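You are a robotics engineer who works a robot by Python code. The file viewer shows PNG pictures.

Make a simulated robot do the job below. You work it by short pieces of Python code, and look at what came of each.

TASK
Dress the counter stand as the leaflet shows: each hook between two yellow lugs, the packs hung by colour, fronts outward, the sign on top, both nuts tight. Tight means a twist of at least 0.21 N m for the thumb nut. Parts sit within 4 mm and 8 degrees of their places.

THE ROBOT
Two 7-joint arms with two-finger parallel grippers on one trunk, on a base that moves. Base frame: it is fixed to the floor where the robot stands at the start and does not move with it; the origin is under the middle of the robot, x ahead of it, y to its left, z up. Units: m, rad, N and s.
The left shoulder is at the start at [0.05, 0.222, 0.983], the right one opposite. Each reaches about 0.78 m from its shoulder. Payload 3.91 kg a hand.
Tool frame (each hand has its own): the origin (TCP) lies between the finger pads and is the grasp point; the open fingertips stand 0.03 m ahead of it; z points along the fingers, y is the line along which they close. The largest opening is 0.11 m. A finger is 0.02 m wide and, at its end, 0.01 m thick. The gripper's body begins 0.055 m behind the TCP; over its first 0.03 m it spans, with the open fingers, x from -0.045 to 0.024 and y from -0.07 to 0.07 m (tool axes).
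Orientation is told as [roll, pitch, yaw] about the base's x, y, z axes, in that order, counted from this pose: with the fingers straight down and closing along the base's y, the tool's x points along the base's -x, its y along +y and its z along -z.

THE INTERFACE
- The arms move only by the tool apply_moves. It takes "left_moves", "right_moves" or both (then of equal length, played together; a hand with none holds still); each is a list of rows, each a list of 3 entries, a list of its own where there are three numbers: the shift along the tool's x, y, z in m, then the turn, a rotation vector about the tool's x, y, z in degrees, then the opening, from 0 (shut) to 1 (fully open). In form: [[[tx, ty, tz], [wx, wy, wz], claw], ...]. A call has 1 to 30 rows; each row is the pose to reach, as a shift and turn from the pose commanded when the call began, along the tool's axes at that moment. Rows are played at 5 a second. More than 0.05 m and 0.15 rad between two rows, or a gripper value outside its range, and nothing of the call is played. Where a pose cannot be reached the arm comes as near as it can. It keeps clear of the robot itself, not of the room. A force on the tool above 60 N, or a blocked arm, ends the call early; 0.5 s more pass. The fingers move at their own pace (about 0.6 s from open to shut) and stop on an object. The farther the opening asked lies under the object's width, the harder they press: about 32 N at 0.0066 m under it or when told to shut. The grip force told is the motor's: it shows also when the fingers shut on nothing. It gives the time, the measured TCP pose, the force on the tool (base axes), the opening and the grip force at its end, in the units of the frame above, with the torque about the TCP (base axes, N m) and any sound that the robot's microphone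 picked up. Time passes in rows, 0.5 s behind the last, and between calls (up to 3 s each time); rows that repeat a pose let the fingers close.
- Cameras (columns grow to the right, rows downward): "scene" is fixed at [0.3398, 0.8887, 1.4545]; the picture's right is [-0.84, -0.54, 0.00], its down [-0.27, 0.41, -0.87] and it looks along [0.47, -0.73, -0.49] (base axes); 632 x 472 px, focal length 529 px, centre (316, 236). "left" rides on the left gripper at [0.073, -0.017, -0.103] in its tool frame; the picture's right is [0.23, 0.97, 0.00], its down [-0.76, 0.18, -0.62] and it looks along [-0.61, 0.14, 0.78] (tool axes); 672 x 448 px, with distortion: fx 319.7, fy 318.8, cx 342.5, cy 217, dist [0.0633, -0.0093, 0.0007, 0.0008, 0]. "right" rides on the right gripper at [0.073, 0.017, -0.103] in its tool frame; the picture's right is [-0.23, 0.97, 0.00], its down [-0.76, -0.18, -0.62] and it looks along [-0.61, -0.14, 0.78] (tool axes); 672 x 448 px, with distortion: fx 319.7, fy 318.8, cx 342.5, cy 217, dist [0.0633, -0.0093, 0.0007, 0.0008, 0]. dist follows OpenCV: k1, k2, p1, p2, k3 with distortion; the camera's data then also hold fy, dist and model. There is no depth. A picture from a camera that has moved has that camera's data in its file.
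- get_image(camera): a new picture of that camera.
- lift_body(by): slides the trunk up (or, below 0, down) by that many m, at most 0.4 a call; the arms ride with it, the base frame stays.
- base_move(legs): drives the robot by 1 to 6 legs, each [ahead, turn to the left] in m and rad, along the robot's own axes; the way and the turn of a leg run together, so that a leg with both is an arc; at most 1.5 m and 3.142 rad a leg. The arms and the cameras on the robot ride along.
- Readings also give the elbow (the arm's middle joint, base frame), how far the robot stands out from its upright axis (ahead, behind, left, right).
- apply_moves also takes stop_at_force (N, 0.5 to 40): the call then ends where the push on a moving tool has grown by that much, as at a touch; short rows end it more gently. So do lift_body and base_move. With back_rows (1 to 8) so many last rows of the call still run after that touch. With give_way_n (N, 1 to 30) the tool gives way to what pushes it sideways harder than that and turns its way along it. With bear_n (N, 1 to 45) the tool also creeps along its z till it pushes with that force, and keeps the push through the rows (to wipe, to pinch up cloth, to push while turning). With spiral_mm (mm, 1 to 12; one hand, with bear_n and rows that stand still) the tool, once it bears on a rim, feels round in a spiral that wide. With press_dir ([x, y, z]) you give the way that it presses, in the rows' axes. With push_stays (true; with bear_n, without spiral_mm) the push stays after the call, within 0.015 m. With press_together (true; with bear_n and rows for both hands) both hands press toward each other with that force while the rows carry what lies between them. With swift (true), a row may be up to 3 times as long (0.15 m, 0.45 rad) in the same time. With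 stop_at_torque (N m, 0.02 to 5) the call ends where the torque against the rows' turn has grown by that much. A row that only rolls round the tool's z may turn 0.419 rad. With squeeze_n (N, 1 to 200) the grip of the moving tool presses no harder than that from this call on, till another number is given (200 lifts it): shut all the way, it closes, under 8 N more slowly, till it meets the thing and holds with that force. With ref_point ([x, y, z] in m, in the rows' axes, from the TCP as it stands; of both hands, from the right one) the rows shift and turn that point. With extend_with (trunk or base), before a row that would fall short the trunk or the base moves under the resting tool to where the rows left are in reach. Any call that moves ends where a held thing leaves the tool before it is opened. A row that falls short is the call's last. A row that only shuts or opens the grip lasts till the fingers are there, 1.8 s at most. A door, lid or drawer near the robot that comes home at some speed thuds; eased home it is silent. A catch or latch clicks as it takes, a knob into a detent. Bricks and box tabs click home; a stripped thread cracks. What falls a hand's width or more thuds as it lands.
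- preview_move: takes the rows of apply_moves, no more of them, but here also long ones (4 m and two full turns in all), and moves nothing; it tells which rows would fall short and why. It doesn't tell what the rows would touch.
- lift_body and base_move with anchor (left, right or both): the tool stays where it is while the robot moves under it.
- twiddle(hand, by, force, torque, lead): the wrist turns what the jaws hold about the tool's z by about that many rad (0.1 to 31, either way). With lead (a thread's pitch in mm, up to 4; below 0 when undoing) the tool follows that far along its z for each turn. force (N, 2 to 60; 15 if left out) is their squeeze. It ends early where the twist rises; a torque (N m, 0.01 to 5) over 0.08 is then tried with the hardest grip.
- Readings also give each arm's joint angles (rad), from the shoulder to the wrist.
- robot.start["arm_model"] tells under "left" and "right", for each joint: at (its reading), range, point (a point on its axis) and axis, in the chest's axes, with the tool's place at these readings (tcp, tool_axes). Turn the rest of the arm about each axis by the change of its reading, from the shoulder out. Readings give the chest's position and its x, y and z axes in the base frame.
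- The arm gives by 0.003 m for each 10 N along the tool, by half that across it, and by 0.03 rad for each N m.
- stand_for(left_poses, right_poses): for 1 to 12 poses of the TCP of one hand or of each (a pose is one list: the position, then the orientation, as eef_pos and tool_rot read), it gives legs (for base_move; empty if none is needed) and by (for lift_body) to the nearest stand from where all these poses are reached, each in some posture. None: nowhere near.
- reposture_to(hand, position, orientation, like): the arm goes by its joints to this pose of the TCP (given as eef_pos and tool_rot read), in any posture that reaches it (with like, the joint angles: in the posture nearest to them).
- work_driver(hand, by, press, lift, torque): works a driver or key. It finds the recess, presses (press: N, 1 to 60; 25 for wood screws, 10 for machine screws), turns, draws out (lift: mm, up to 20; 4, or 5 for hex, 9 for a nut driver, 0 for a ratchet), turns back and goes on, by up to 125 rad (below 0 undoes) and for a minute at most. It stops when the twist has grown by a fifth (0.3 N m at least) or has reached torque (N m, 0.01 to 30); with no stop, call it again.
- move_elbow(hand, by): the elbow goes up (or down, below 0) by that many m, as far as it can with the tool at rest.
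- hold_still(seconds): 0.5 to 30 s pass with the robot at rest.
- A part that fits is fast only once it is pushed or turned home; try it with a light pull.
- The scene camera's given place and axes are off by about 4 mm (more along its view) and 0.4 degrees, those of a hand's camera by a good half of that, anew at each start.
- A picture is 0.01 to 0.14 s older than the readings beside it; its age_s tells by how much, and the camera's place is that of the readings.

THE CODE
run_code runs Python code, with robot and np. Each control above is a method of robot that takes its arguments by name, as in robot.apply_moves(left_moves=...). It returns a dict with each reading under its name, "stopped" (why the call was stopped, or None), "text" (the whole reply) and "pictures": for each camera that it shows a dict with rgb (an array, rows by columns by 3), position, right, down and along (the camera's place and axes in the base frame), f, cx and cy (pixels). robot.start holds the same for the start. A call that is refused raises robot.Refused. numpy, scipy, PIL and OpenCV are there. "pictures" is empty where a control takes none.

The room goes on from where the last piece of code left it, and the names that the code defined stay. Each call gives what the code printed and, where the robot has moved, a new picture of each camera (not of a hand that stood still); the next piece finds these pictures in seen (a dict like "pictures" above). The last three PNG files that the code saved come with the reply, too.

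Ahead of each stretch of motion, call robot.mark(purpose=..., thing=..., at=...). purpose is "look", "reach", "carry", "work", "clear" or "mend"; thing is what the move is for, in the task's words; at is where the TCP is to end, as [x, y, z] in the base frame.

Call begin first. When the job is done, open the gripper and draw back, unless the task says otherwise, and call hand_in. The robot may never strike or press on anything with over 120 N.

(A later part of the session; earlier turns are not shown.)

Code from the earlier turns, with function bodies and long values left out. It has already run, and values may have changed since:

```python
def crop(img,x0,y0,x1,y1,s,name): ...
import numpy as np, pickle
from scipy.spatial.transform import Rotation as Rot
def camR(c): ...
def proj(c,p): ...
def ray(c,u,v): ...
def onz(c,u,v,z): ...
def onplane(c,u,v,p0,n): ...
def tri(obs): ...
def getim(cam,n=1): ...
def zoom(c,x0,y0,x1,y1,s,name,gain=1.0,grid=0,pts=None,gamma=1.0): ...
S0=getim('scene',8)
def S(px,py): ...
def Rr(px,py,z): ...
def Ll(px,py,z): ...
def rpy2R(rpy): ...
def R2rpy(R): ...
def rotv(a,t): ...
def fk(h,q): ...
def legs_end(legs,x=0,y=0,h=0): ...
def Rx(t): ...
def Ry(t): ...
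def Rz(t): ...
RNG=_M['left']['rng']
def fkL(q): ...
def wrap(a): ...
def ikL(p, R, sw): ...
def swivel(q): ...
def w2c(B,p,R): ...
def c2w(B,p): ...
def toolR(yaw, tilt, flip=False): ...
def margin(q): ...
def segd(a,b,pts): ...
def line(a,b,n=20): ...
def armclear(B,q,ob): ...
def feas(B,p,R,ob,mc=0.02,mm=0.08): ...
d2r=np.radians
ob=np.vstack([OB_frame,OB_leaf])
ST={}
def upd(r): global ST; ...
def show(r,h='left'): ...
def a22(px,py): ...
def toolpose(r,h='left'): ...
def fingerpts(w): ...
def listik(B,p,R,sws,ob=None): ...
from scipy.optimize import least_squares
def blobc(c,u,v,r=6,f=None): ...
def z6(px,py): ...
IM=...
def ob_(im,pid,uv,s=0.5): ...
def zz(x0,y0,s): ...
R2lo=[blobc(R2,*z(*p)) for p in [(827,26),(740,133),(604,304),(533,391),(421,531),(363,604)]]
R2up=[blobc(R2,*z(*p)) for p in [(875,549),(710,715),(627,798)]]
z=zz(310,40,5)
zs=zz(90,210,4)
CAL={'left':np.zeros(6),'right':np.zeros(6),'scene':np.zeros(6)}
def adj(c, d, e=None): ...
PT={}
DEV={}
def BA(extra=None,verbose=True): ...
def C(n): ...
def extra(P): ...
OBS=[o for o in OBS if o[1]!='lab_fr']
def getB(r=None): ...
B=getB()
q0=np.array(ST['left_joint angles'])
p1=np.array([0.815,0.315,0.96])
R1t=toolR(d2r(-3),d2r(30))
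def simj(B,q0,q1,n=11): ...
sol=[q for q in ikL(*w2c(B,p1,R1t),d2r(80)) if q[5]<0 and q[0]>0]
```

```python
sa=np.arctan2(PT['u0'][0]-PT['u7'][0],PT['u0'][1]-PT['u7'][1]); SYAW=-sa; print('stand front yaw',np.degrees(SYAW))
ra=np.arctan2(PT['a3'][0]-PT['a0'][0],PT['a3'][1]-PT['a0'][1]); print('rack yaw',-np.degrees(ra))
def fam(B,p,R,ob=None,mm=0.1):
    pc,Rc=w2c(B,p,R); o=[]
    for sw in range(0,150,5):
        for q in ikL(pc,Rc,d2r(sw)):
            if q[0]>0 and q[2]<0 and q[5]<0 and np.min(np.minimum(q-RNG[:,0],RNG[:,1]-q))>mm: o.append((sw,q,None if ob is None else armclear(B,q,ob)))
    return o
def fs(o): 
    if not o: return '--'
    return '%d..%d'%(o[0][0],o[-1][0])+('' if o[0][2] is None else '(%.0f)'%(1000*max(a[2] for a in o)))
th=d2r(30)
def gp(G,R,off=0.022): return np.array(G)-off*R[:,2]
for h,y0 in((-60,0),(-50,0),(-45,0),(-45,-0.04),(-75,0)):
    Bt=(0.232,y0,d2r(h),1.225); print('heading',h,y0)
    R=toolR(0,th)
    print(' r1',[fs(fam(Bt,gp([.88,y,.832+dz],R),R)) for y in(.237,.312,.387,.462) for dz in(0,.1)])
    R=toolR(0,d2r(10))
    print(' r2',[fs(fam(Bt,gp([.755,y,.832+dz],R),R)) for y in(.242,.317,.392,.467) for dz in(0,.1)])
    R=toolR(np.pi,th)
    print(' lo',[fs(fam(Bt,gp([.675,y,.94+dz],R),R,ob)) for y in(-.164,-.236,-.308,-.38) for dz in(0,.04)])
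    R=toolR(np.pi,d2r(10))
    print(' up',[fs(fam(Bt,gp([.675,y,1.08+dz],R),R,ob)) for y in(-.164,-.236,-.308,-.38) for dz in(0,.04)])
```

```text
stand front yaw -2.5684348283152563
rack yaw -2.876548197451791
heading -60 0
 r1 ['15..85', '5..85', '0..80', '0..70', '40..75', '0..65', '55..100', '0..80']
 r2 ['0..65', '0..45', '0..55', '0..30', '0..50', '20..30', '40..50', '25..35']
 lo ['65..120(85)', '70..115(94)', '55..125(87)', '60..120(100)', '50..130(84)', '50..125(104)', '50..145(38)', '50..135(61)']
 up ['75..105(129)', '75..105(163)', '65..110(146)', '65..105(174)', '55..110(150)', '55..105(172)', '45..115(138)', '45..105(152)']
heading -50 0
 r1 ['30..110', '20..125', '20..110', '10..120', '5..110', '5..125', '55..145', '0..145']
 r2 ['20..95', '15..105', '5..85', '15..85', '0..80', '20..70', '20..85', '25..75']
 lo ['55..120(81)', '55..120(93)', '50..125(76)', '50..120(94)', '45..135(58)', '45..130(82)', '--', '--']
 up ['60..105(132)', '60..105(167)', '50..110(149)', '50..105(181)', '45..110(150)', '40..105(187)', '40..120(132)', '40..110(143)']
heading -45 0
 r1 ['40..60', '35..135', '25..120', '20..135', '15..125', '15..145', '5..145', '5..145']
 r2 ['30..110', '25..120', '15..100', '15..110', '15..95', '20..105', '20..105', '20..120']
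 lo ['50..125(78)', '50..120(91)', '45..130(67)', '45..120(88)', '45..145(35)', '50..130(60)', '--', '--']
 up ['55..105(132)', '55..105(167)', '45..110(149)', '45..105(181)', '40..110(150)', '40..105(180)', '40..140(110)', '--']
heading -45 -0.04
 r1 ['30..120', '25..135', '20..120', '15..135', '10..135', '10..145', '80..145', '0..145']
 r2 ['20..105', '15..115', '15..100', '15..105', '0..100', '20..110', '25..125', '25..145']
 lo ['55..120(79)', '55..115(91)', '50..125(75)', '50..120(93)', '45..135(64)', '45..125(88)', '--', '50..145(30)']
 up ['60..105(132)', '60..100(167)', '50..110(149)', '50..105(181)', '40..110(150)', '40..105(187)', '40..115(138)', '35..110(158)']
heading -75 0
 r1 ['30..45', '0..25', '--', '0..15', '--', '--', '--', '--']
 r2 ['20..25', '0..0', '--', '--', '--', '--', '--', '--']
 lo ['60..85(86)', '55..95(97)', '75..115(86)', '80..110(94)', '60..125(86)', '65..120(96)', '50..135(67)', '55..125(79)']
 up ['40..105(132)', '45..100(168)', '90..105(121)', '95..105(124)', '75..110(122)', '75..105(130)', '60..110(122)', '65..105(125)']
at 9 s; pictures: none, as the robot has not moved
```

```python
RYAW=d2r(-2.9)
R1t=toolR(RYAW,th); p1=gp([0.885,0.314,0.832+0.10],R1t)
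for s in fam(B,p1,R1t)[::2]: print(s[0],np.round(s[1],2))
qt=[s for s in fam(B,p1,R1t) if s[0]==50][0][1]
simj(B,q0,qt)
```

```text
0 [ 0.22  2.15 -1.83  1.64 -1.79 -0.34 -1.98]
10 [ 0.43  2.19 -1.89  1.64 -2.07 -0.22 -1.81]
20 [ 0.63  2.23 -1.93  1.64 -2.74 -0.13 -1.24]
35 [ 0.91  2.3  -1.96  1.64  2.14 -0.2  -0.01]
45 [ 1.08  2.34 -1.96  1.64  1.83 -0.32  0.2 ]
55 [ 1.24  2.39 -1.96  1.64  1.66 -0.44  0.25]
65 [ 1.4   2.44 -1.94  1.64  1.53 -0.57  0.26]
0.0 tcp [ 0.521 -0.282  1.348] z [-0. -0. -1.] W [ 0.52 -0.28  1.54] E [ 0.65 -0.06  1.4 ] dev0.00
0.1 tcp [ 0.532 -0.288  1.322] z [-0.45 -0.03 -0.89] W [ 0.62 -0.28  1.49] E [ 0.69 -0.03  1.36] dev0.03
0.2 tcp [ 0.556 -0.296  1.317] z [-0.79 -0.16 -0.6 ] W [ 0.71 -0.26  1.43] E [0.72 0.   1.32] dev0.04
0.3 tcp [ 0.609 -0.305  1.32 ] z [-0.89 -0.4  -0.22] W [ 0.78 -0.23  1.36] E [0.74 0.05 1.28] dev0.09
0.4 tcp [ 0.696 -0.304  1.309] z [-0.73 -0.68  0.1 ] W [ 0.83 -0.18  1.29] E [0.75 0.1  1.25] dev0.16
0.5 tcp [ 0.804 -0.277  1.271] z [-0.35 -0.9   0.25] W [ 0.87 -0.11  1.22] E [0.74 0.15 1.23] dev0.24
0.6 tcp [ 0.909 -0.209  1.201] z [ 0.12 -0.97  0.19] W [ 0.89 -0.02  1.17] E [0.72 0.2  1.21] dev0.30
0.7 tcp [ 0.982 -0.098  1.114] z [ 0.52 -0.86 -0.05] W [0.88 0.06 1.12] E [0.68 0.25 1.22] dev0.30
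0.8 tcp [1.    0.045 1.031] z [ 0.72 -0.58 -0.37] W [0.86 0.16 1.1 ] E [0.64 0.29 1.23] dev0.25
0.9 tcp [0.96  0.192 0.973] z [ 0.7  -0.27 -0.66] W [0.83 0.24 1.1 ] E [0.6  0.32 1.26] dev0.14
1.0 tcp [0.874 0.315 0.951] z [ 0.5  -0.03 -0.87] W [0.78 0.32 1.12] E [0.55 0.34 1.29] dev0.00
at 9 s; pictures: none, as the robot has not moved
```

```python
from scipy.optimize import minimize
from scipy.spatial import cKDTree
OB_leaf=np.vstack([line([.921+t*.15,.165,.81+t*.27],[.893+t*.15,-.255,.81+t*.27],30) for t in np.linspace(0,1,20)])
OB_frame=np.vstack([line([.6355,-.112,.81],[.6355,-.112,1.125]),line([.62,-.43,.81],[.62,-.43,1.125]),line([.6355,-.112,1.1],[.62,-.43,1.1],30),line([.6355,-.112,.96],[.62,-.43,.96],30)])
PK={'y1':(.81,.14),'r2':(.738,.21),'y2':(.662,.268),'r1':(.657,.458),'b2':(1.005,.29),'g1':(.99,.385),'b1':(1.04,.45),'g2':(1.155,.21)}
OB_packs=np.vstack([[[x+dx,y+dy,z] for dx in(-.02,0,.02) for dy in(-.02,0,.02) for z in(.87,.91)] for x,y in PK.values()])
ob=np.vstack([OB_leaf,OB_frame,OB_packs]); KD=cKDTree(ob)
HANDPTS=np.array([[0,y,z] for y in(-.06,.06) for z in(.03,-.02)]+[[x,y,z] for x in(-.05,.03) for y in(-.07,.07) for z in(-.055,-.12)]+[[.095,y,z] for y in(-.04,.01) for z in(-.085,-.13)])
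def pathinfo(B,qa,qb,n=15,kd=None):
    kd=kd or KD
    a=c2w(B,fkL(qa)[0]); b=c2w(B,fkL(qb)[0]); dev=0; cl=9; L=0; last=a; zmin=9; Rb=Rz(B[2])
    for t in np.linspace(0,1,n):
        q=qa+(qb-qa)*t; p,R,E,W=fkL(q)[:4]; P_=c2w(B,p); dev=max(dev,segd(a,b,P_[None])); L+=np.linalg.norm(P_-last); last=P_
        cl=min(cl,kd.query(HANDPTS@(Rb@R).T+P_)[0].min()); zmin=min(zmin,P_[2])
    return dev,cl,L,min(a[2],b[2])-zmin
def cost(qm):
    d1,c1,l1,s1=pathinfo(B,q0,qm,9); d2,c2,l2,s2=pathinfo(B,qm,qt,9)
    pm=c2w(B,fkL(qm)[0])
    return l1+l2+0.15*(np.linalg.norm(qm-q0)+np.linalg.norm(qm-qt))+20*(max(0,d1-.14)+max(0,d2-.14)+max(0,.12-c1)+max(0,.075-c2)+max(0,.15-margin(qm))+max(0,s1-.02)+max(0,s2-.02))
best=None
for t in(.4,.6,.75):
    s=minimize(cost,q0+(qt-q0)*t+[.5,0,0,0,0,0,0],method='Nelder-Mead',options=dict(maxfev=900))
    print(s.fun,np.round(s.x,2))
    if best is None or s.fun<best.fun: best=s
qm=best.x; simj(B,q0,qm,7); simj(B,qm,qt,7); print(pathinfo(B,q0,qm),pathinfo(B,qm,qt))
```

```text
2.9679854126184004 [ 1.87  1.59 -2.01  1.59  0.14  0.74 -0.89]
2.9726575768795933 [ 1.99  1.62 -1.87  1.47  0.66  0.58 -0.7 ]
3.047856028009387 [ 1.98  1.56 -1.88  1.6   1.14  0.24 -0.34]
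0.0 tcp [ 0.521 -0.282  1.348] z [-0. -0. -1.] W [ 0.52 -0.28  1.54] E [ 0.65 -0.06  1.4 ] dev0.00
0.2 tcp [ 0.549 -0.287  1.319] z [-0.34 -0.05 -0.94] W [ 0.61 -0.28  1.5 ] E [ 0.69 -0.03  1.37] dev0.02
0.3 tcp [ 0.58  -0.291  1.298] z [-0.62 -0.18 -0.77] W [ 0.7  -0.26  1.44] E [0.72 0.01 1.34] dev0.03
0.5 tcp [ 0.623 -0.294  1.282] z [-0.77 -0.38 -0.52] W [ 0.77 -0.22  1.38] E [0.74 0.05 1.3 ] dev0.03
0.7 tcp [ 0.682 -0.289  1.261] z [-0.74 -0.61 -0.27] W [ 0.82 -0.17  1.31] E [0.74 0.1  1.27] dev0.04
0.8 tcp [ 0.756 -0.268  1.227] z [-0.54 -0.84 -0.07] W [ 0.86 -0.11  1.24] E [0.74 0.15 1.24] dev0.03
1.0 tcp [ 0.834 -0.222  1.175] z [-0.21 -0.98  0.  ] W [ 0.87 -0.04  1.17] E [0.72 0.2  1.21] dev0.00
0.0 tcp [ 0.834 -0.222  1.175] z [-0.21 -0.98  0.  ] W [ 0.87 -0.04  1.17] E [0.72 0.2  1.21] dev0.00
0.2 tcp [ 0.902 -0.168  1.136] z [ 0.13 -0.99  0.01] W [0.88 0.02 1.13] E [0.7  0.23 1.2 ] dev0.06
0.3 tcp [ 0.956 -0.086  1.084] z [ 0.45 -0.89 -0.11] W [0.87 0.08 1.1 ] E [0.67 0.27 1.21] dev0.11
0.5 tcp [0.982 0.016 1.028] z [ 0.66 -0.68 -0.31] W [0.86 0.15 1.09] E [0.64 0.29 1.22] dev0.14
0.7 tcp [0.974 0.126 0.982] z [ 0.73 -0.43 -0.53] W [0.83 0.21 1.08] E [0.61 0.32 1.23] dev0.12
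0.8 tcp [0.934 0.23  0.955] z [ 0.66 -0.19 -0.73] W [0.81 0.27 1.09] E [0.58 0.33 1.26] dev0.07
1.0 tcp [0.874 0.315 0.951] z [ 0.5  -0.03 -0.87] W [0.78 0.32 1.12] E [0.55 0.34 1.29] dev0.00
(np.float64(0.036875330051977045), np.float64(0.13478463672582214), np.float64(0.3765228854915099), np.float64(0.0)) (np.float64(0.13529737546297813), np.float64(0.007536486414452466), np.float64(0.6649410495790538), np.float64(0.0012483537272298673))
at 9 s; pictures: none, as the robot has not moved
```

```python
from scipy.optimize import differential_evolution
import time
t0=time.time()
s=differential_evolution(cost,[(a+.15,b-.15) for a,b in RNG],maxiter=45,popsize=10,seed=1,polish=False,x0=[2.3,1.7,-1.9,1.4,1.7,-.3,0])
print(s.fun,time.time()-t0)
s=minimize(cost,s.x,method='Nelder-Mead',options=dict(maxfev=900)); qm=s.x; print(s.fun,qm)
simj(B,q0,qm,7); simj(B,qm,qt,7); print(pathinfo(B,q0,qm),pathinfo(B,qm,qt))
```

```text
1.7579583955177376 10.872488021850586
1.7487519561887583 [ 1.3572  2.4156 -1.3987  2.065   0.3195  0.6874 -0.7679]
0.0 tcp [ 0.521 -0.282  1.348] z [-0. -0. -1.] W [ 0.52 -0.28  1.54] E [ 0.65 -0.06  1.4 ] dev0.00
0.2 tcp [ 0.564 -0.264  1.314] z [-0.45 -0.08 -0.89] W [ 0.65 -0.25  1.48] E [ 0.71 -0.    1.34] dev0.03
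0.3 tcp [ 0.606 -0.236  1.293] z [-0.75 -0.26 -0.61] W [ 0.75 -0.19  1.41] E [0.74 0.07 1.28] dev0.04
0.5 tcp [ 0.654 -0.199  1.283] z [-0.81 -0.51 -0.29] W [ 0.81 -0.1   1.34] E [0.73 0.16 1.24] dev0.05
0.7 tcp [ 0.708 -0.151  1.276] z [-0.62 -0.78 -0.03] W [ 0.83 -0.    1.28] E [0.69 0.24 1.22] dev0.04
0.8 tcp [ 0.76  -0.089  1.27 ] z [-0.26 -0.96  0.09] W [0.81 0.09 1.25] E [0.62 0.31 1.23] dev0.03
1.0 tcp [ 0.798 -0.012  1.267] z [ 0.18 -0.98  0.07] W [0.76 0.17 1.25] E [0.53 0.35 1.27] dev0.00
0.0 tcp [ 0.798 -0.012  1.267] z [ 0.18 -0.98  0.07] W [0.76 0.17 1.25] E [0.53 0.35 1.27] dev0.00
0.2 tcp [0.863 0.023 1.241] z [ 0.45 -0.89  0.06] W [0.78 0.19 1.23] E [0.54 0.35 1.27] dev0.06
0.3 tcp [0.916 0.074 1.193] z [ 0.68 -0.73 -0.05] W [0.79 0.21 1.2 ] E [0.54 0.34 1.27] dev0.10
0.5 tcp [0.945 0.135 1.131] z [ 0.81 -0.53 -0.25] W [0.79 0.24 1.18] E [0.54 0.34 1.28] dev0.11
0.7 tcp [0.947 0.201 1.063] z [ 0.82 -0.32 -0.48] W [0.79 0.26 1.15] E [0.55 0.34 1.28] dev0.10
0.8 tcp [0.921 0.262 1.001] z [ 0.7  -0.14 -0.7 ] W [0.79 0.29 1.13] E [0.55 0.34 1.29] dev0.06
1.0 tcp [0.874 0.315 0.951] z [ 0.5  -0.03 -0.87] W [0.78 0.32 1.12] E [0.55 0.34 1.29] dev0.00
(np.float64(0.046496101408507386), np.float64(0.11911880302486179), np.float64(0.4139921079426252), np.float64(0.0)) (np.float64(0.11211206170959935), np.float64(0.06141289830794174), np.float64(0.531434731135533), np.float64(0.0))
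at 9 s; pictures: none, as the robot has not moved
```

```python
def repost(q,h='left',B_=None):
    B_=B_ or getB(); p,R=fkL(q)[:2]; P_=c2w(B_,p); Rw=Rz(B_[2])@R
    return upd(robot.reposture_to(hand=h,position=[float(v) for v in P_],orientation=[float(v) for v in R2rpy(Rw)],like=[float(v) for v in q]))
p1=gp([0.885,0.314,0.832+0.125],R1t)
qt=[s for s in fam(B,p1,R1t) if s[0]==50][0][1]; print(qt,pathinfo(B,qm,qt))
robot.mark(purpose='reach',thing='hook',at=[float(v) for v in p1])
r=repost(qm); show(r); print(r['clock'])
Lm=getim('left',1); Sm=getim('scene',2)
zoom(Lm,0,0,672,320,2,'a.png',1.5); zoom(Sm,0,0,632,472,2,'b.png',1.5)
```

```text
[ 1.0999  2.4048 -1.8854  1.6708  1.8063 -0.4127  0.1901] (np.float64(0.11115748480702341), np.float64(0.07890107633619152), np.float64(0.5160064063429177), np.float64(0.0))
stop None | pos [0.799, -0.0123, 1.2677] rot [1.651, 0.609, -2.918] F [-0.3, 0.2, -0.1] T [-0.01, 0.02, -0.05] w 0.1098 0.0 q [1.365, 2.409, -1.398, 2.059, 0.309, 0.686, -0.757] elb [0.5356, 0.3493, 1.2638]
13.0
at 13 s; pictures: scene, left, a.png, b.png
```

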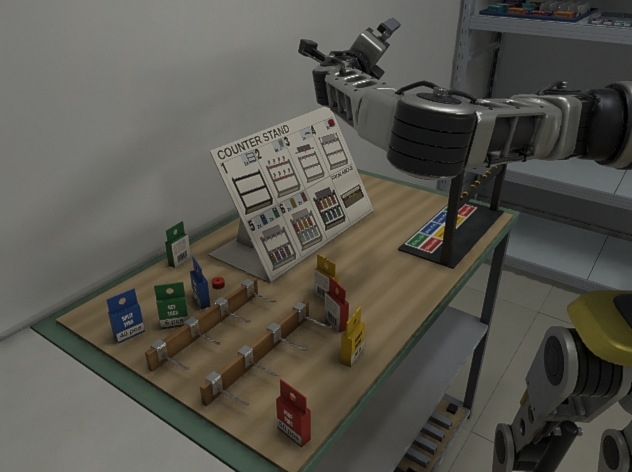

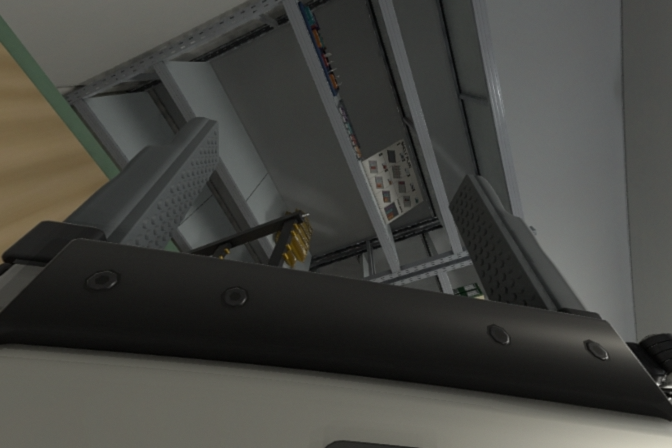

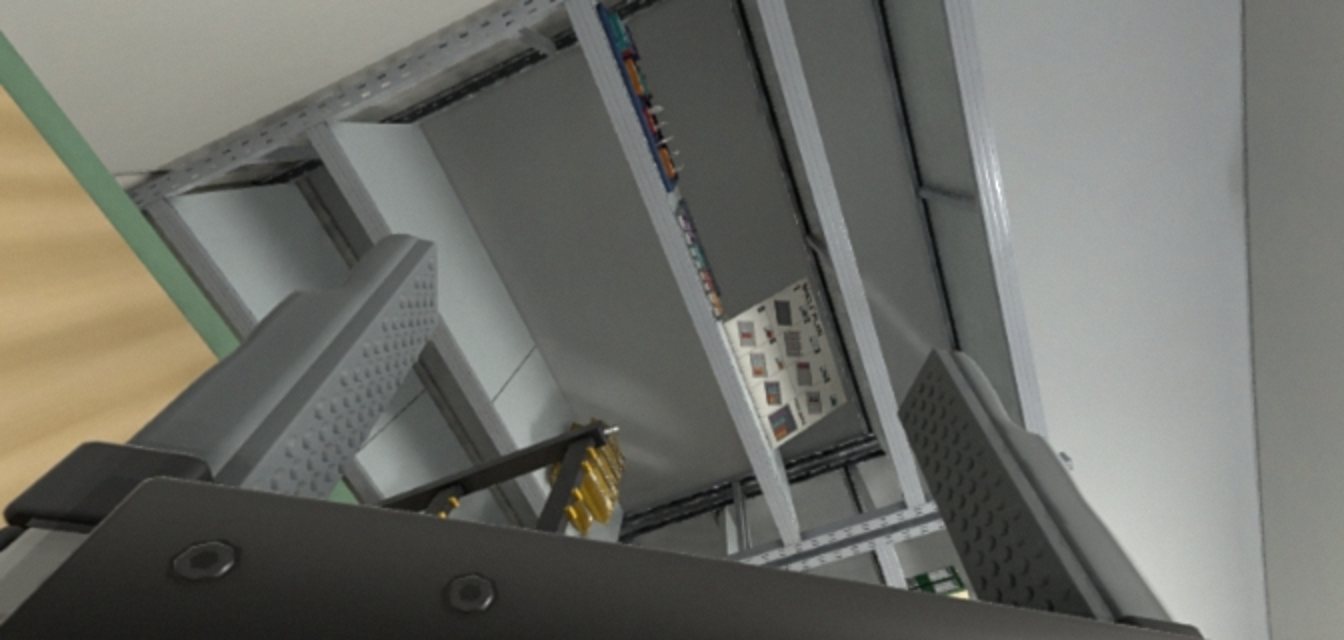

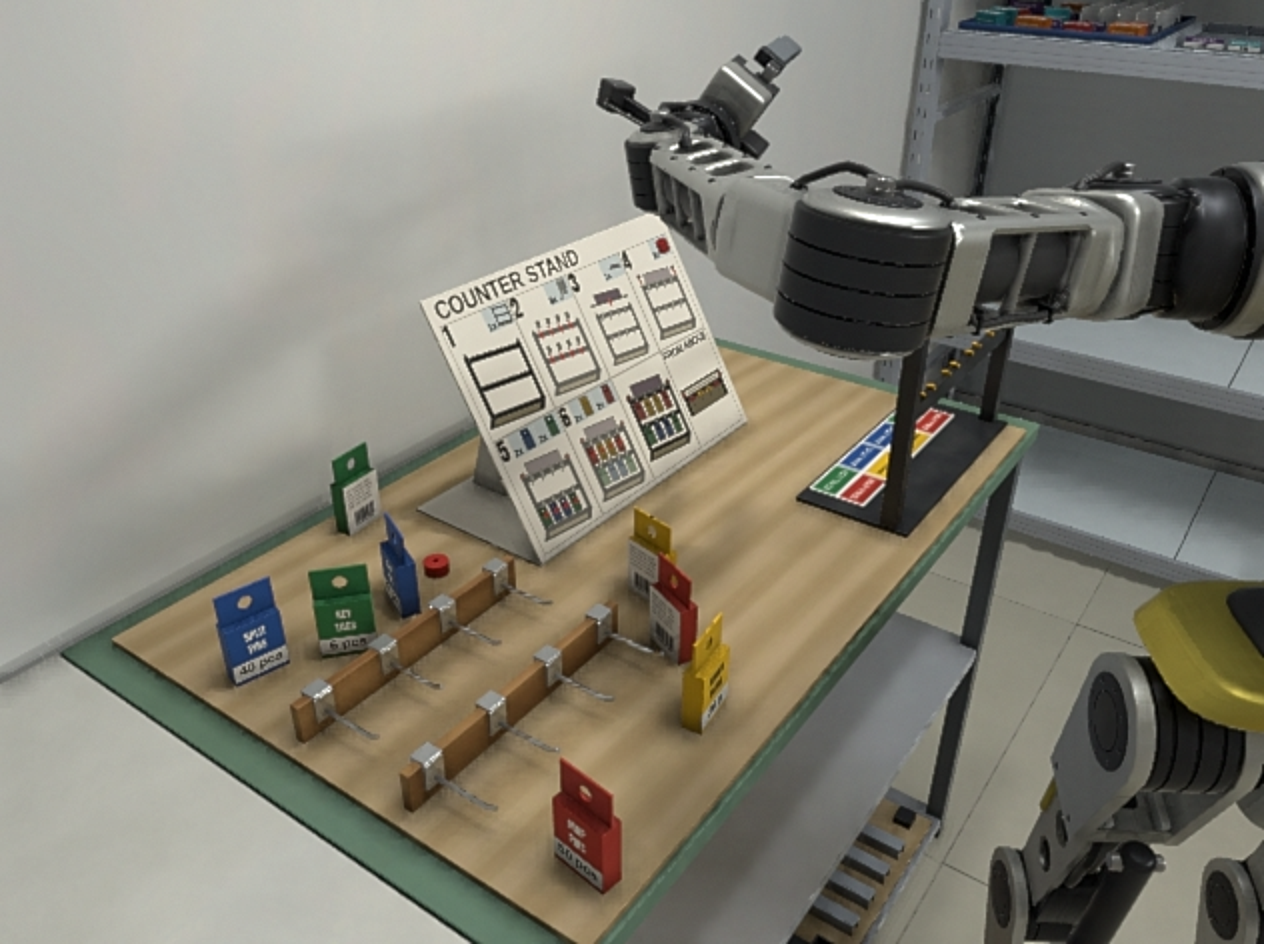

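```python
pm_,Rm_=toolpose(ST); Sc=adj(Sm,CAL['scene'])
tp=np.array([[0.073,-0.017,-0.103],[0,0,0],[0,0,-0.19],[0,.055,.03],[0,-.055,.03],[-.045,.07,-.055],[-.045,-.07,-.055],[.024,.07,-.055],[.024,-.07,-.055]])
print(proj(Sc,tp@Rm_.T+pm_))
zoom(Sm,280,0,420,120,9,'c.png',1.8,10,proj(Sc,tp@Rm_.T+pm_))
r=repost(qt); show(r); print(r['clock'])
L3=getim('left',4); S3=getim('scene',4); T3=toolpose(ST)
zoom(L3,0,0,672,320,2.2,'a.png',1.5,50)
zoom(S3,130,60,430,400,4,'b.png',1.7,20,proj(adj(S3,CAL['scene']),tp@T3[1].T+T3[0]))
```

```text
[[314.3628  47.9788]
 [371.111   53.0271]
 [334.0364  82.9819]
 [393.5705  24.9677]
 [359.5822  71.5796]
 [405.4857  45.5233]
 [358.7691 106.2172]
 [374.2158  18.68  ]
 [330.2338  82.0079]]
stop None | pos [0.873, 0.3144, 0.9751] rot [-0.002, -0.523, -0.045] F [0.7, -0.5, -0.2] T [0.03, 0.0, 0.02] w 0.1098 0.0 q [1.105, 2.405, -1.883, 1.672, 1.792, -0.421, 0.206] elb [0.5433, 0.3349, 1.3056]
15.5
at 16 s; pictures: scene, left, c.png, a.png, b.png
```

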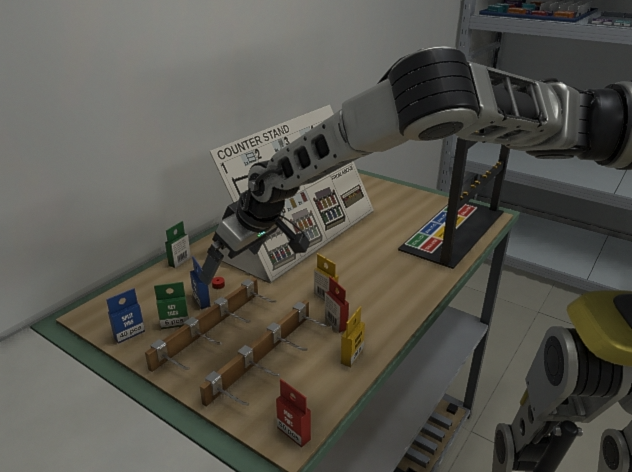

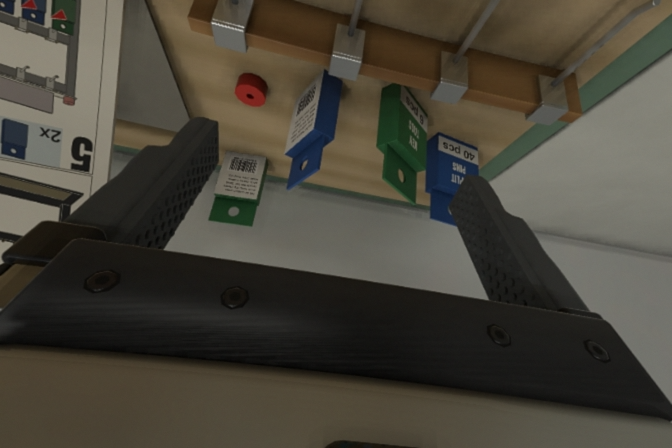

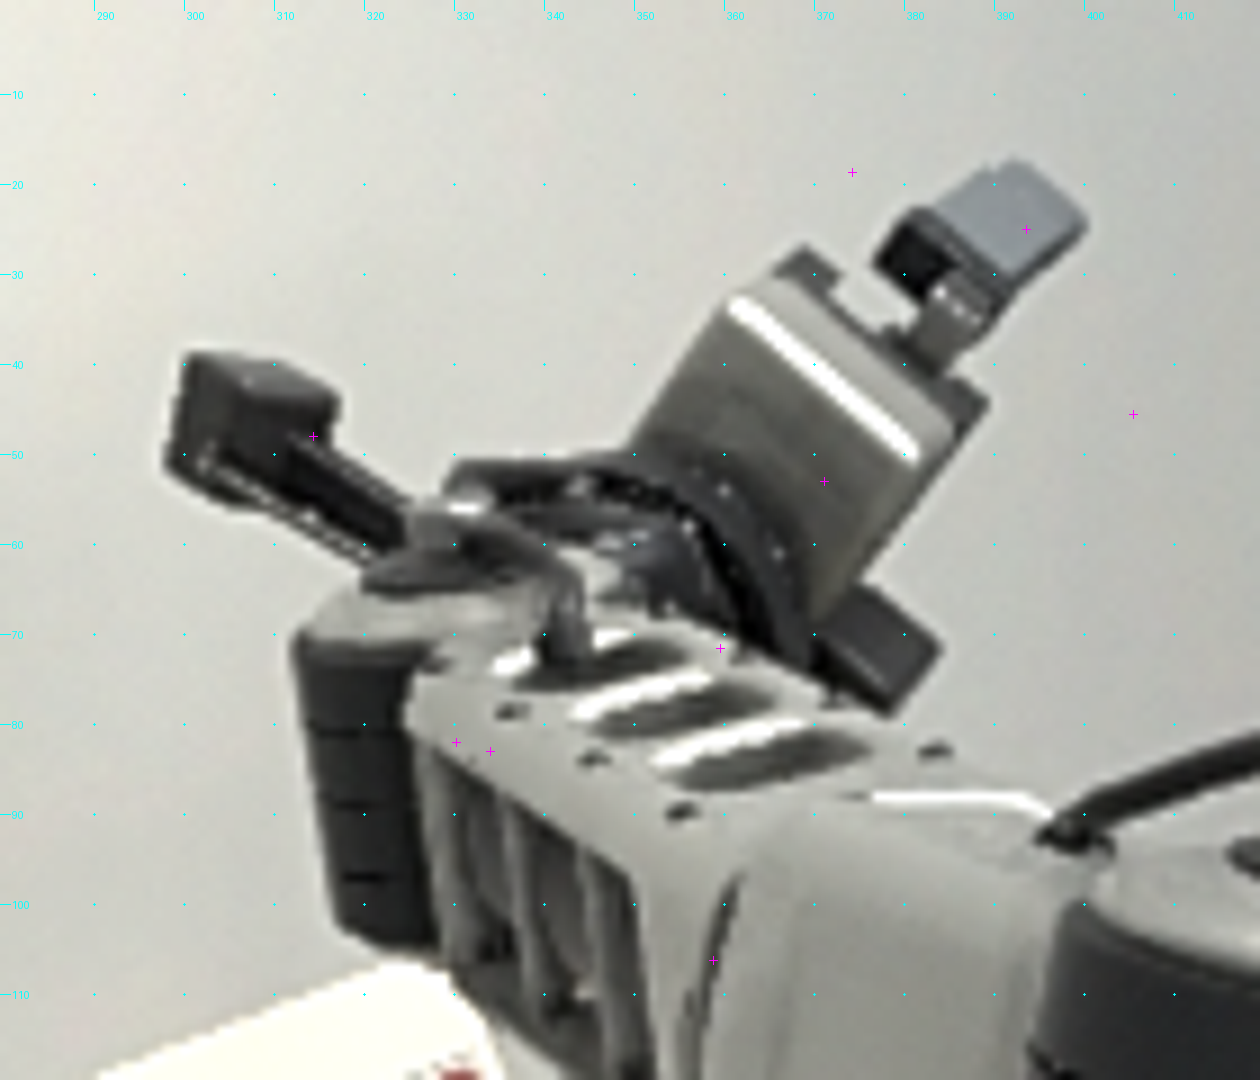

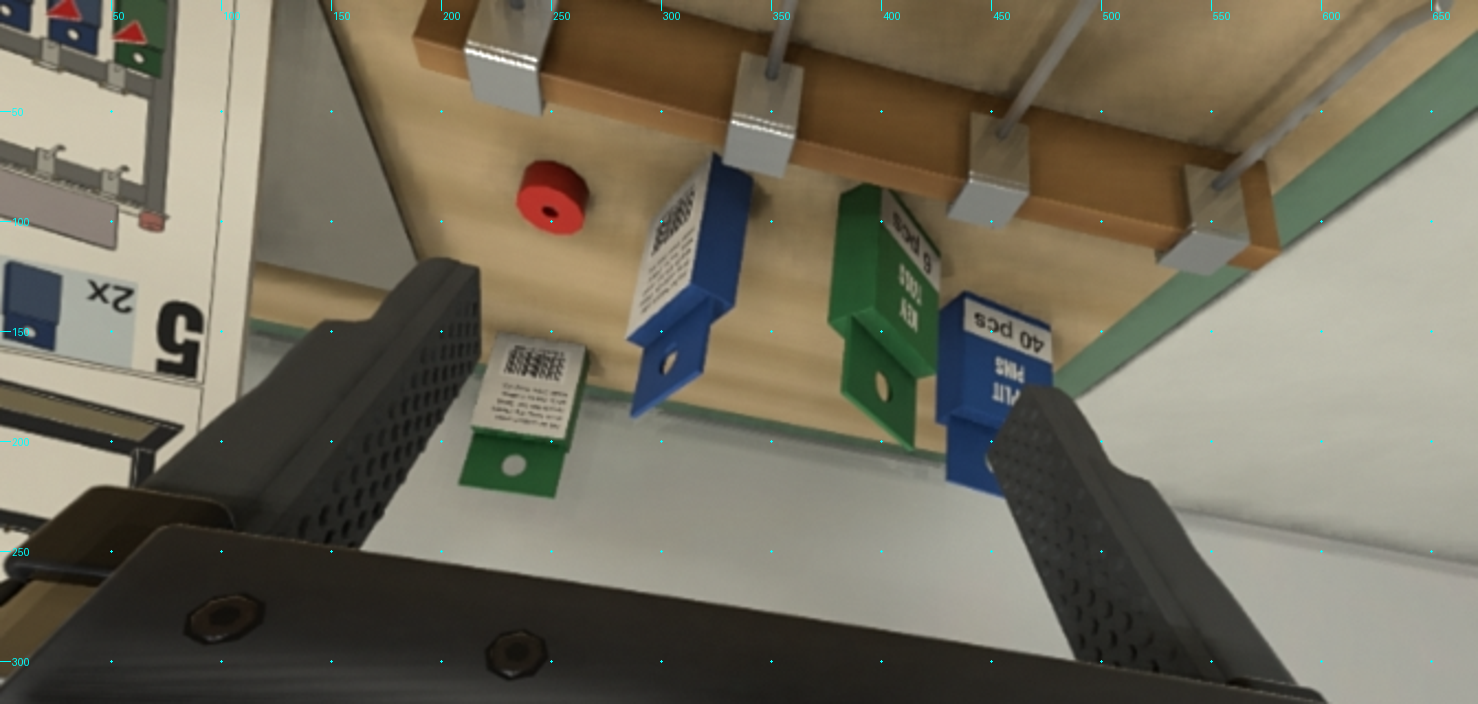

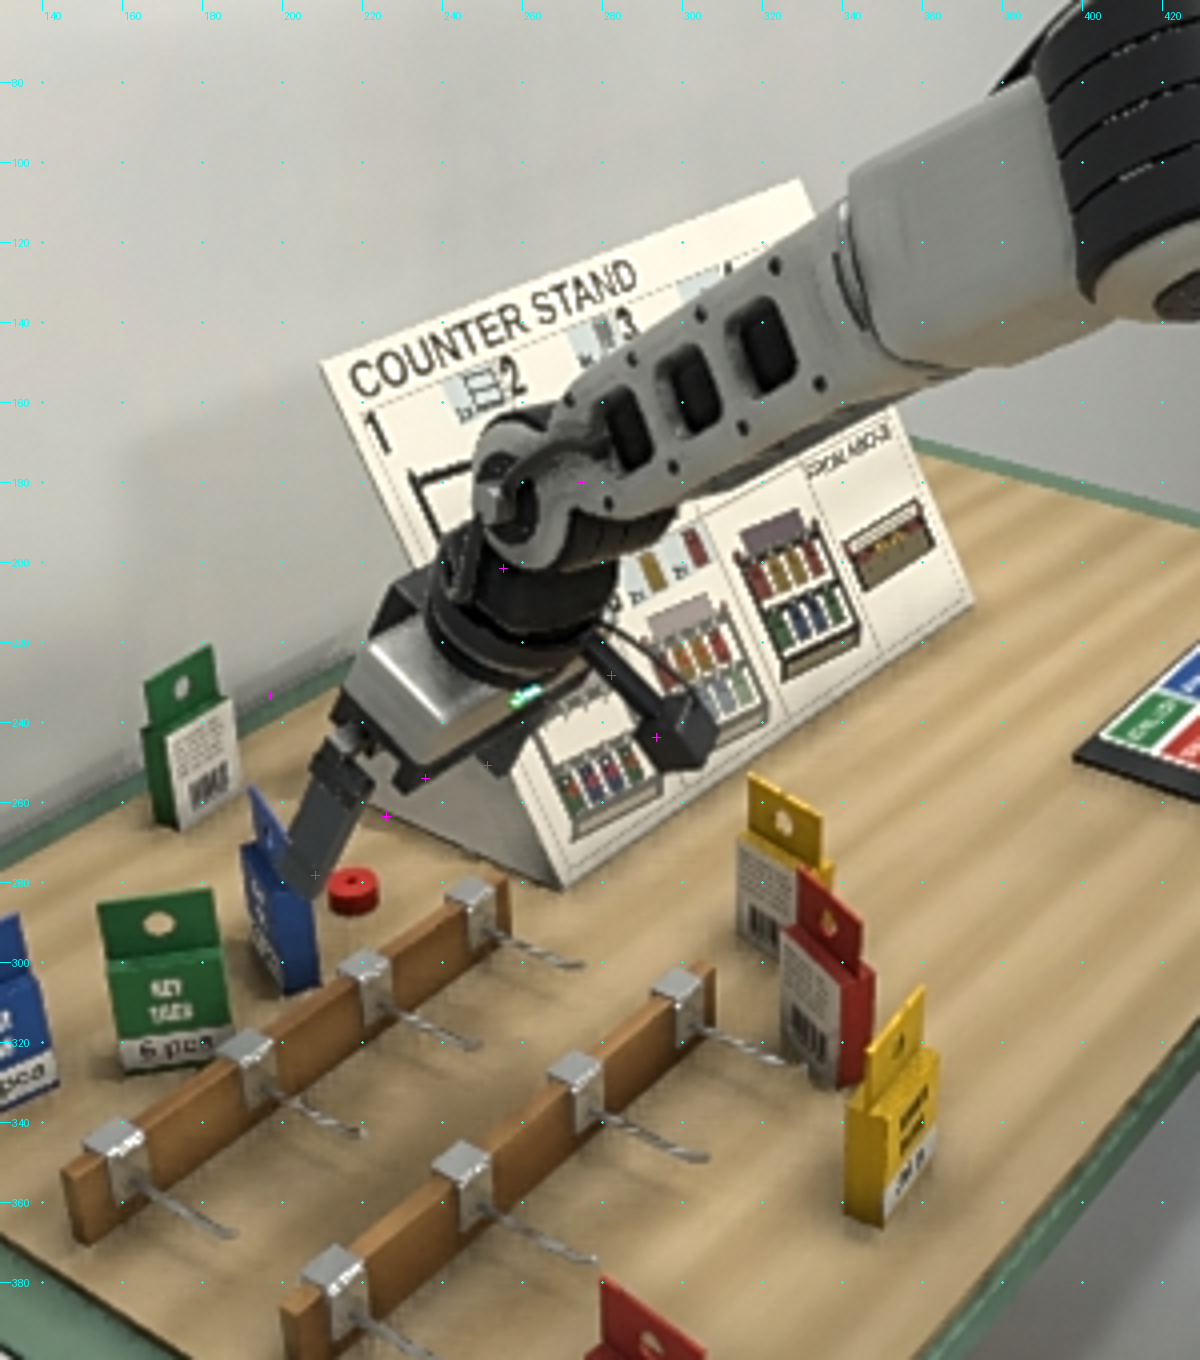

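```python
zoom(L3,180,0,380,120,7,'a.png',1.8,10)
zoom(L3,370,0,672,140,5,'b.png',1.8,10)
zoom(S0,140,270,320,410,8,'c.png',1.8,10)
```

```text
at 16 s; pictures: a.png, b.png, c.png
```

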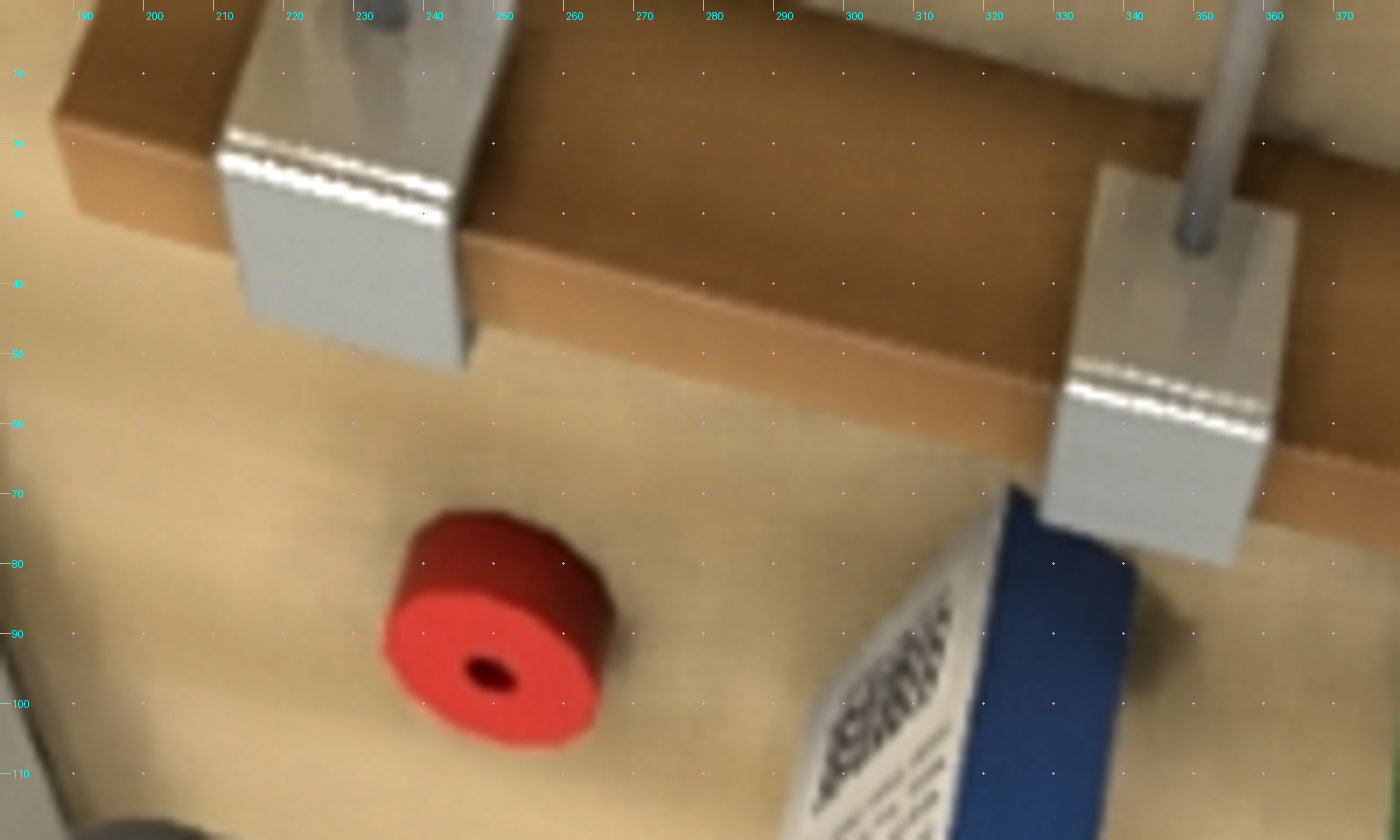

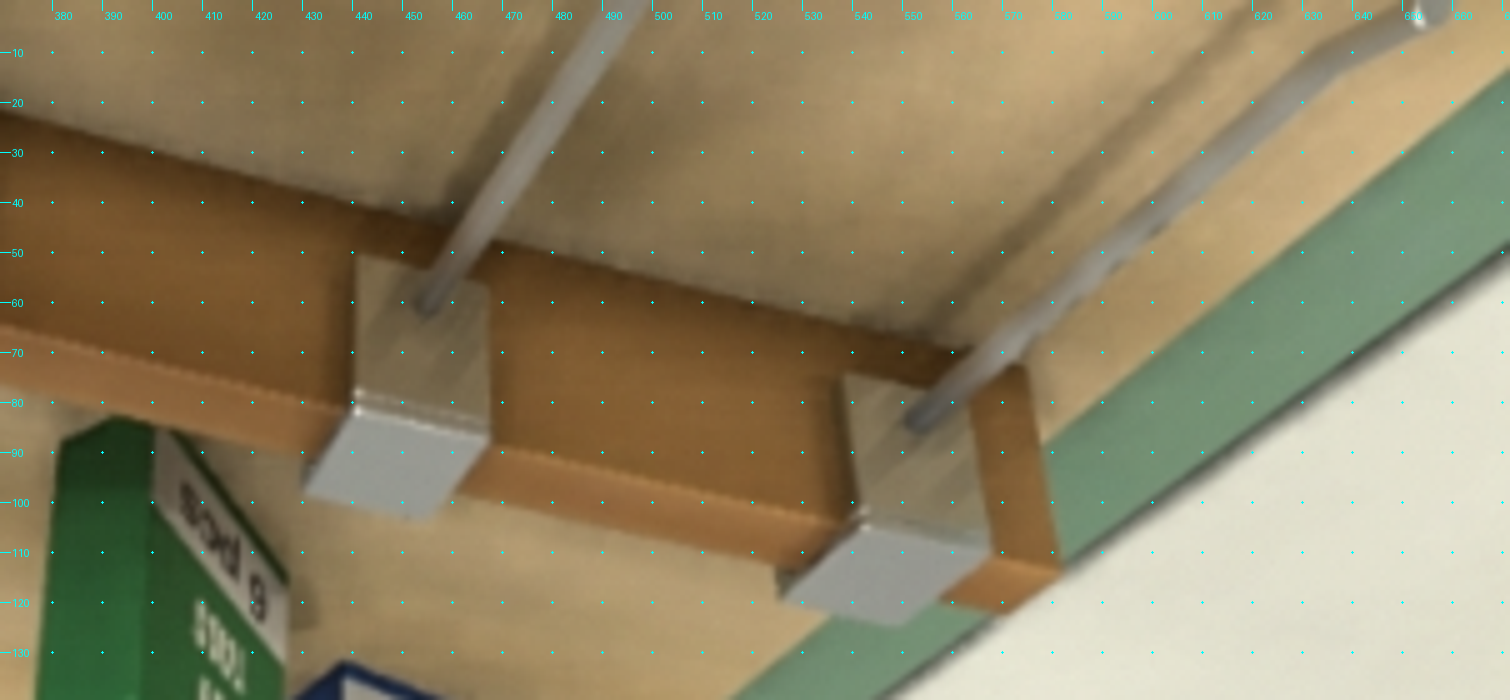

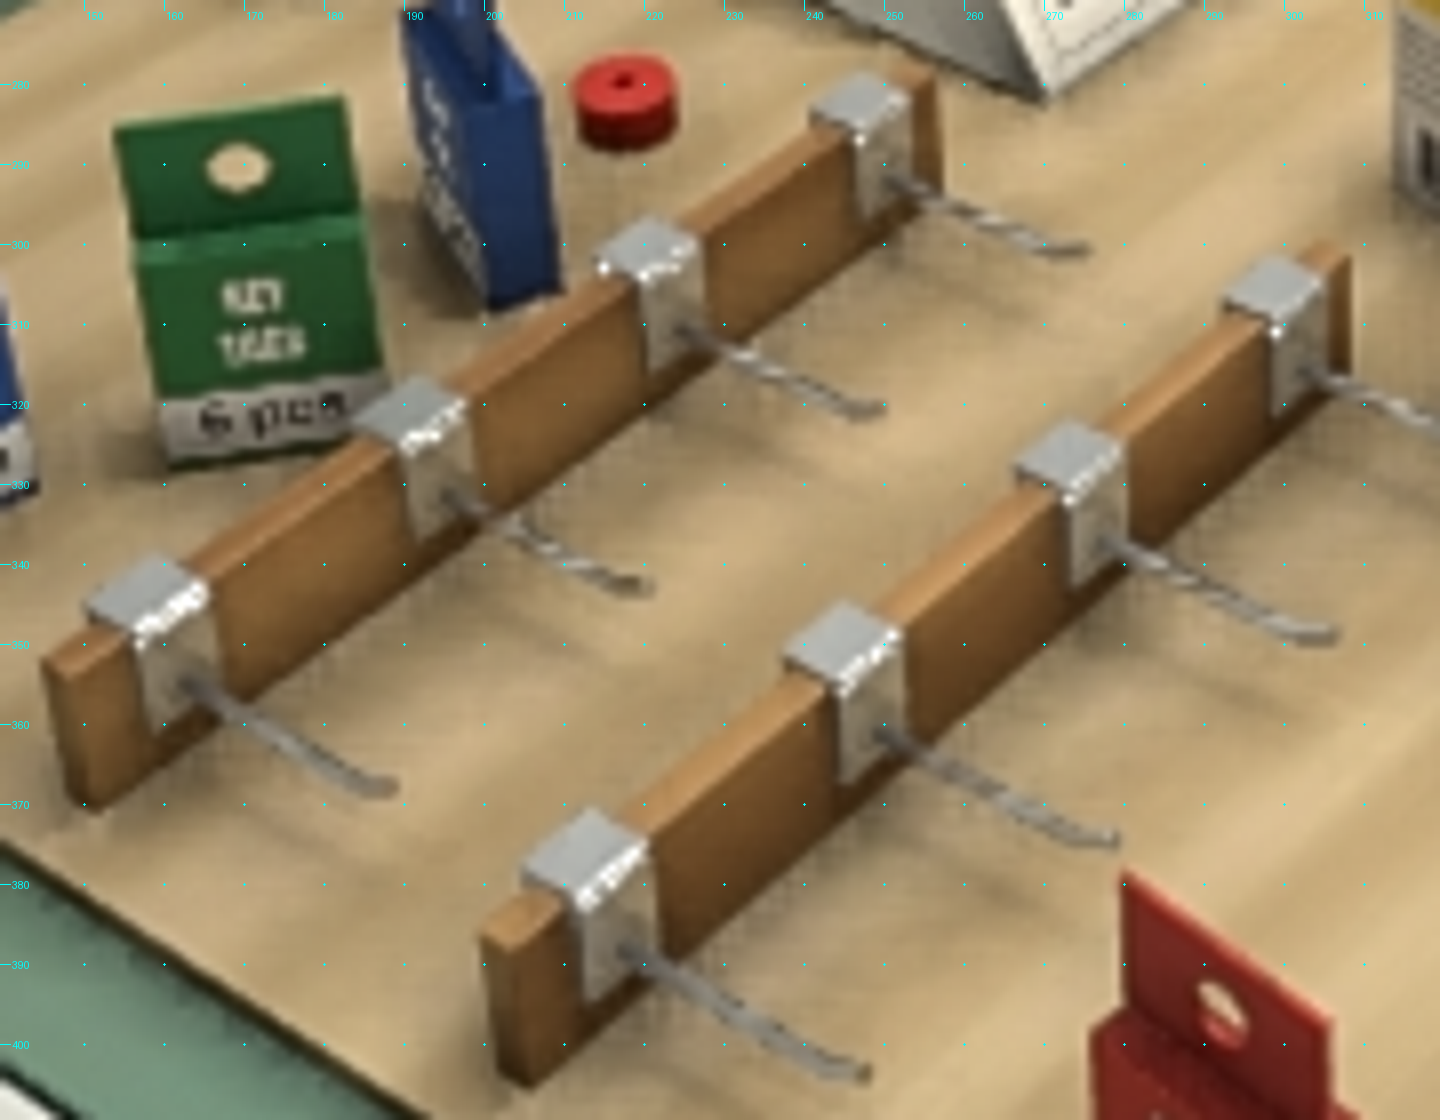

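```python
IM['L3']=(L3,'left')
za=zz(180,0,7); zb=zz(370,0,5); zc=zz(140,270,8)
ob_('L3','nut1',za(490,675),.4)
ob_('L3','b0',za((217+452+466+250)/4,(158+219+373+319)/4),.6)
ob_('L3','b1',za((1065+1270+1229+1036)/4,(385+436+569+521)/4),.6)
ob_('L3','b2',zb((356+490+430+301)/4,(408+440+521+491)/4),.6)
ob_('L3','b3',zb((859+990+903+779)/4,(522+550+628+598)/4),.6)
for n,pl_,ps in [('b1root',za(1195,240),zc(682,330)),('b2root',zb(428,306),zc(451,497)),('b3root',zb(919,422),zc(188,684)),('b0root',za(386,15),zc(894,178)),
   ('b3tip',zb(1436,10),zc(388,787)),('rk1_tfl',zb(1065,572),zc(62,677)),('rk1_bfl',zb(1027,368),zc(91,813)),('rk1_tfr',za(51,115),zc(935,76)),('b1_bl',za(1300,214),zc(649,376)),('b2_bl',zb(489,287),zc(417,546)),('b3_bl',zb(966,398),zc(154,736)),
   ('g1hole',a22(882,386),zc(239,166))]:
    ob_('L3',n,pl_,.6); ob_('S0',n,ps,.5)
zoom(L3,195,60,490,240,5,'a.png',1.8,10)
zoom(S0,95,210,235,350,9,'b.png',1.8,10)
BA(extra)
for k,v in PT.items():
    if k[0] in 'abrgn': print(k,v)
```

```text
rms 0.44884592333925855 {'left': array([-1. ,  0.1,  1.7, -3.5, -3.1,  3.5]), 'right': array([ 1.5,  1.4,  1.3, -2.7,  1.1,  3.6]), 'scene': array([ 1.7, -0.1, -8.1, -2. ,  2.7, -2.1])}
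boardNR [ 0.5724 -0.4472  0.8085]
boardFR [ 1.1577 -0.4747  0.8085]
nut2 [ 1.0106 -0.3556  0.8289]
nut1 [1.0076 0.2294 0.8242]
a0 [0.7922 0.24   0.8538]
a1 [0.7961 0.3143 0.8517]
a2 [0.7998 0.3895 0.8521]
a3 [0.804 0.464 0.852]
b0 [0.9217 0.2337 0.8537]
boardFL [1.1937 0.4866 0.8086]
b1 [0.9268 0.3082 0.8523]
b2 [0.9294 0.3835 0.8529]
b3 [0.9335 0.4594 0.8522]
b1root [0.9176 0.3088 0.8321]
b2root [0.9206 0.384  0.8328]
b3root [0.9243 0.4594 0.8325]
b0root [0.9129 0.2343 0.8335]
b3tip [0.8607 0.4627 0.8383]
rk1_tfl [0.9303 0.4845 0.8494]
rk1_bfl [0.9303 0.4841 0.8109]
rk1_tfr [0.9207 0.2065 0.8453]
b1_bl [0.9196 0.3187 0.8234]
b2_bl [0.9225 0.3941 0.8246]
b3_bl [0.9259 0.469  0.8243]
g1hole [0.991  0.3708 0.8883]
at 16 s; pictures: a.png, b.png
```

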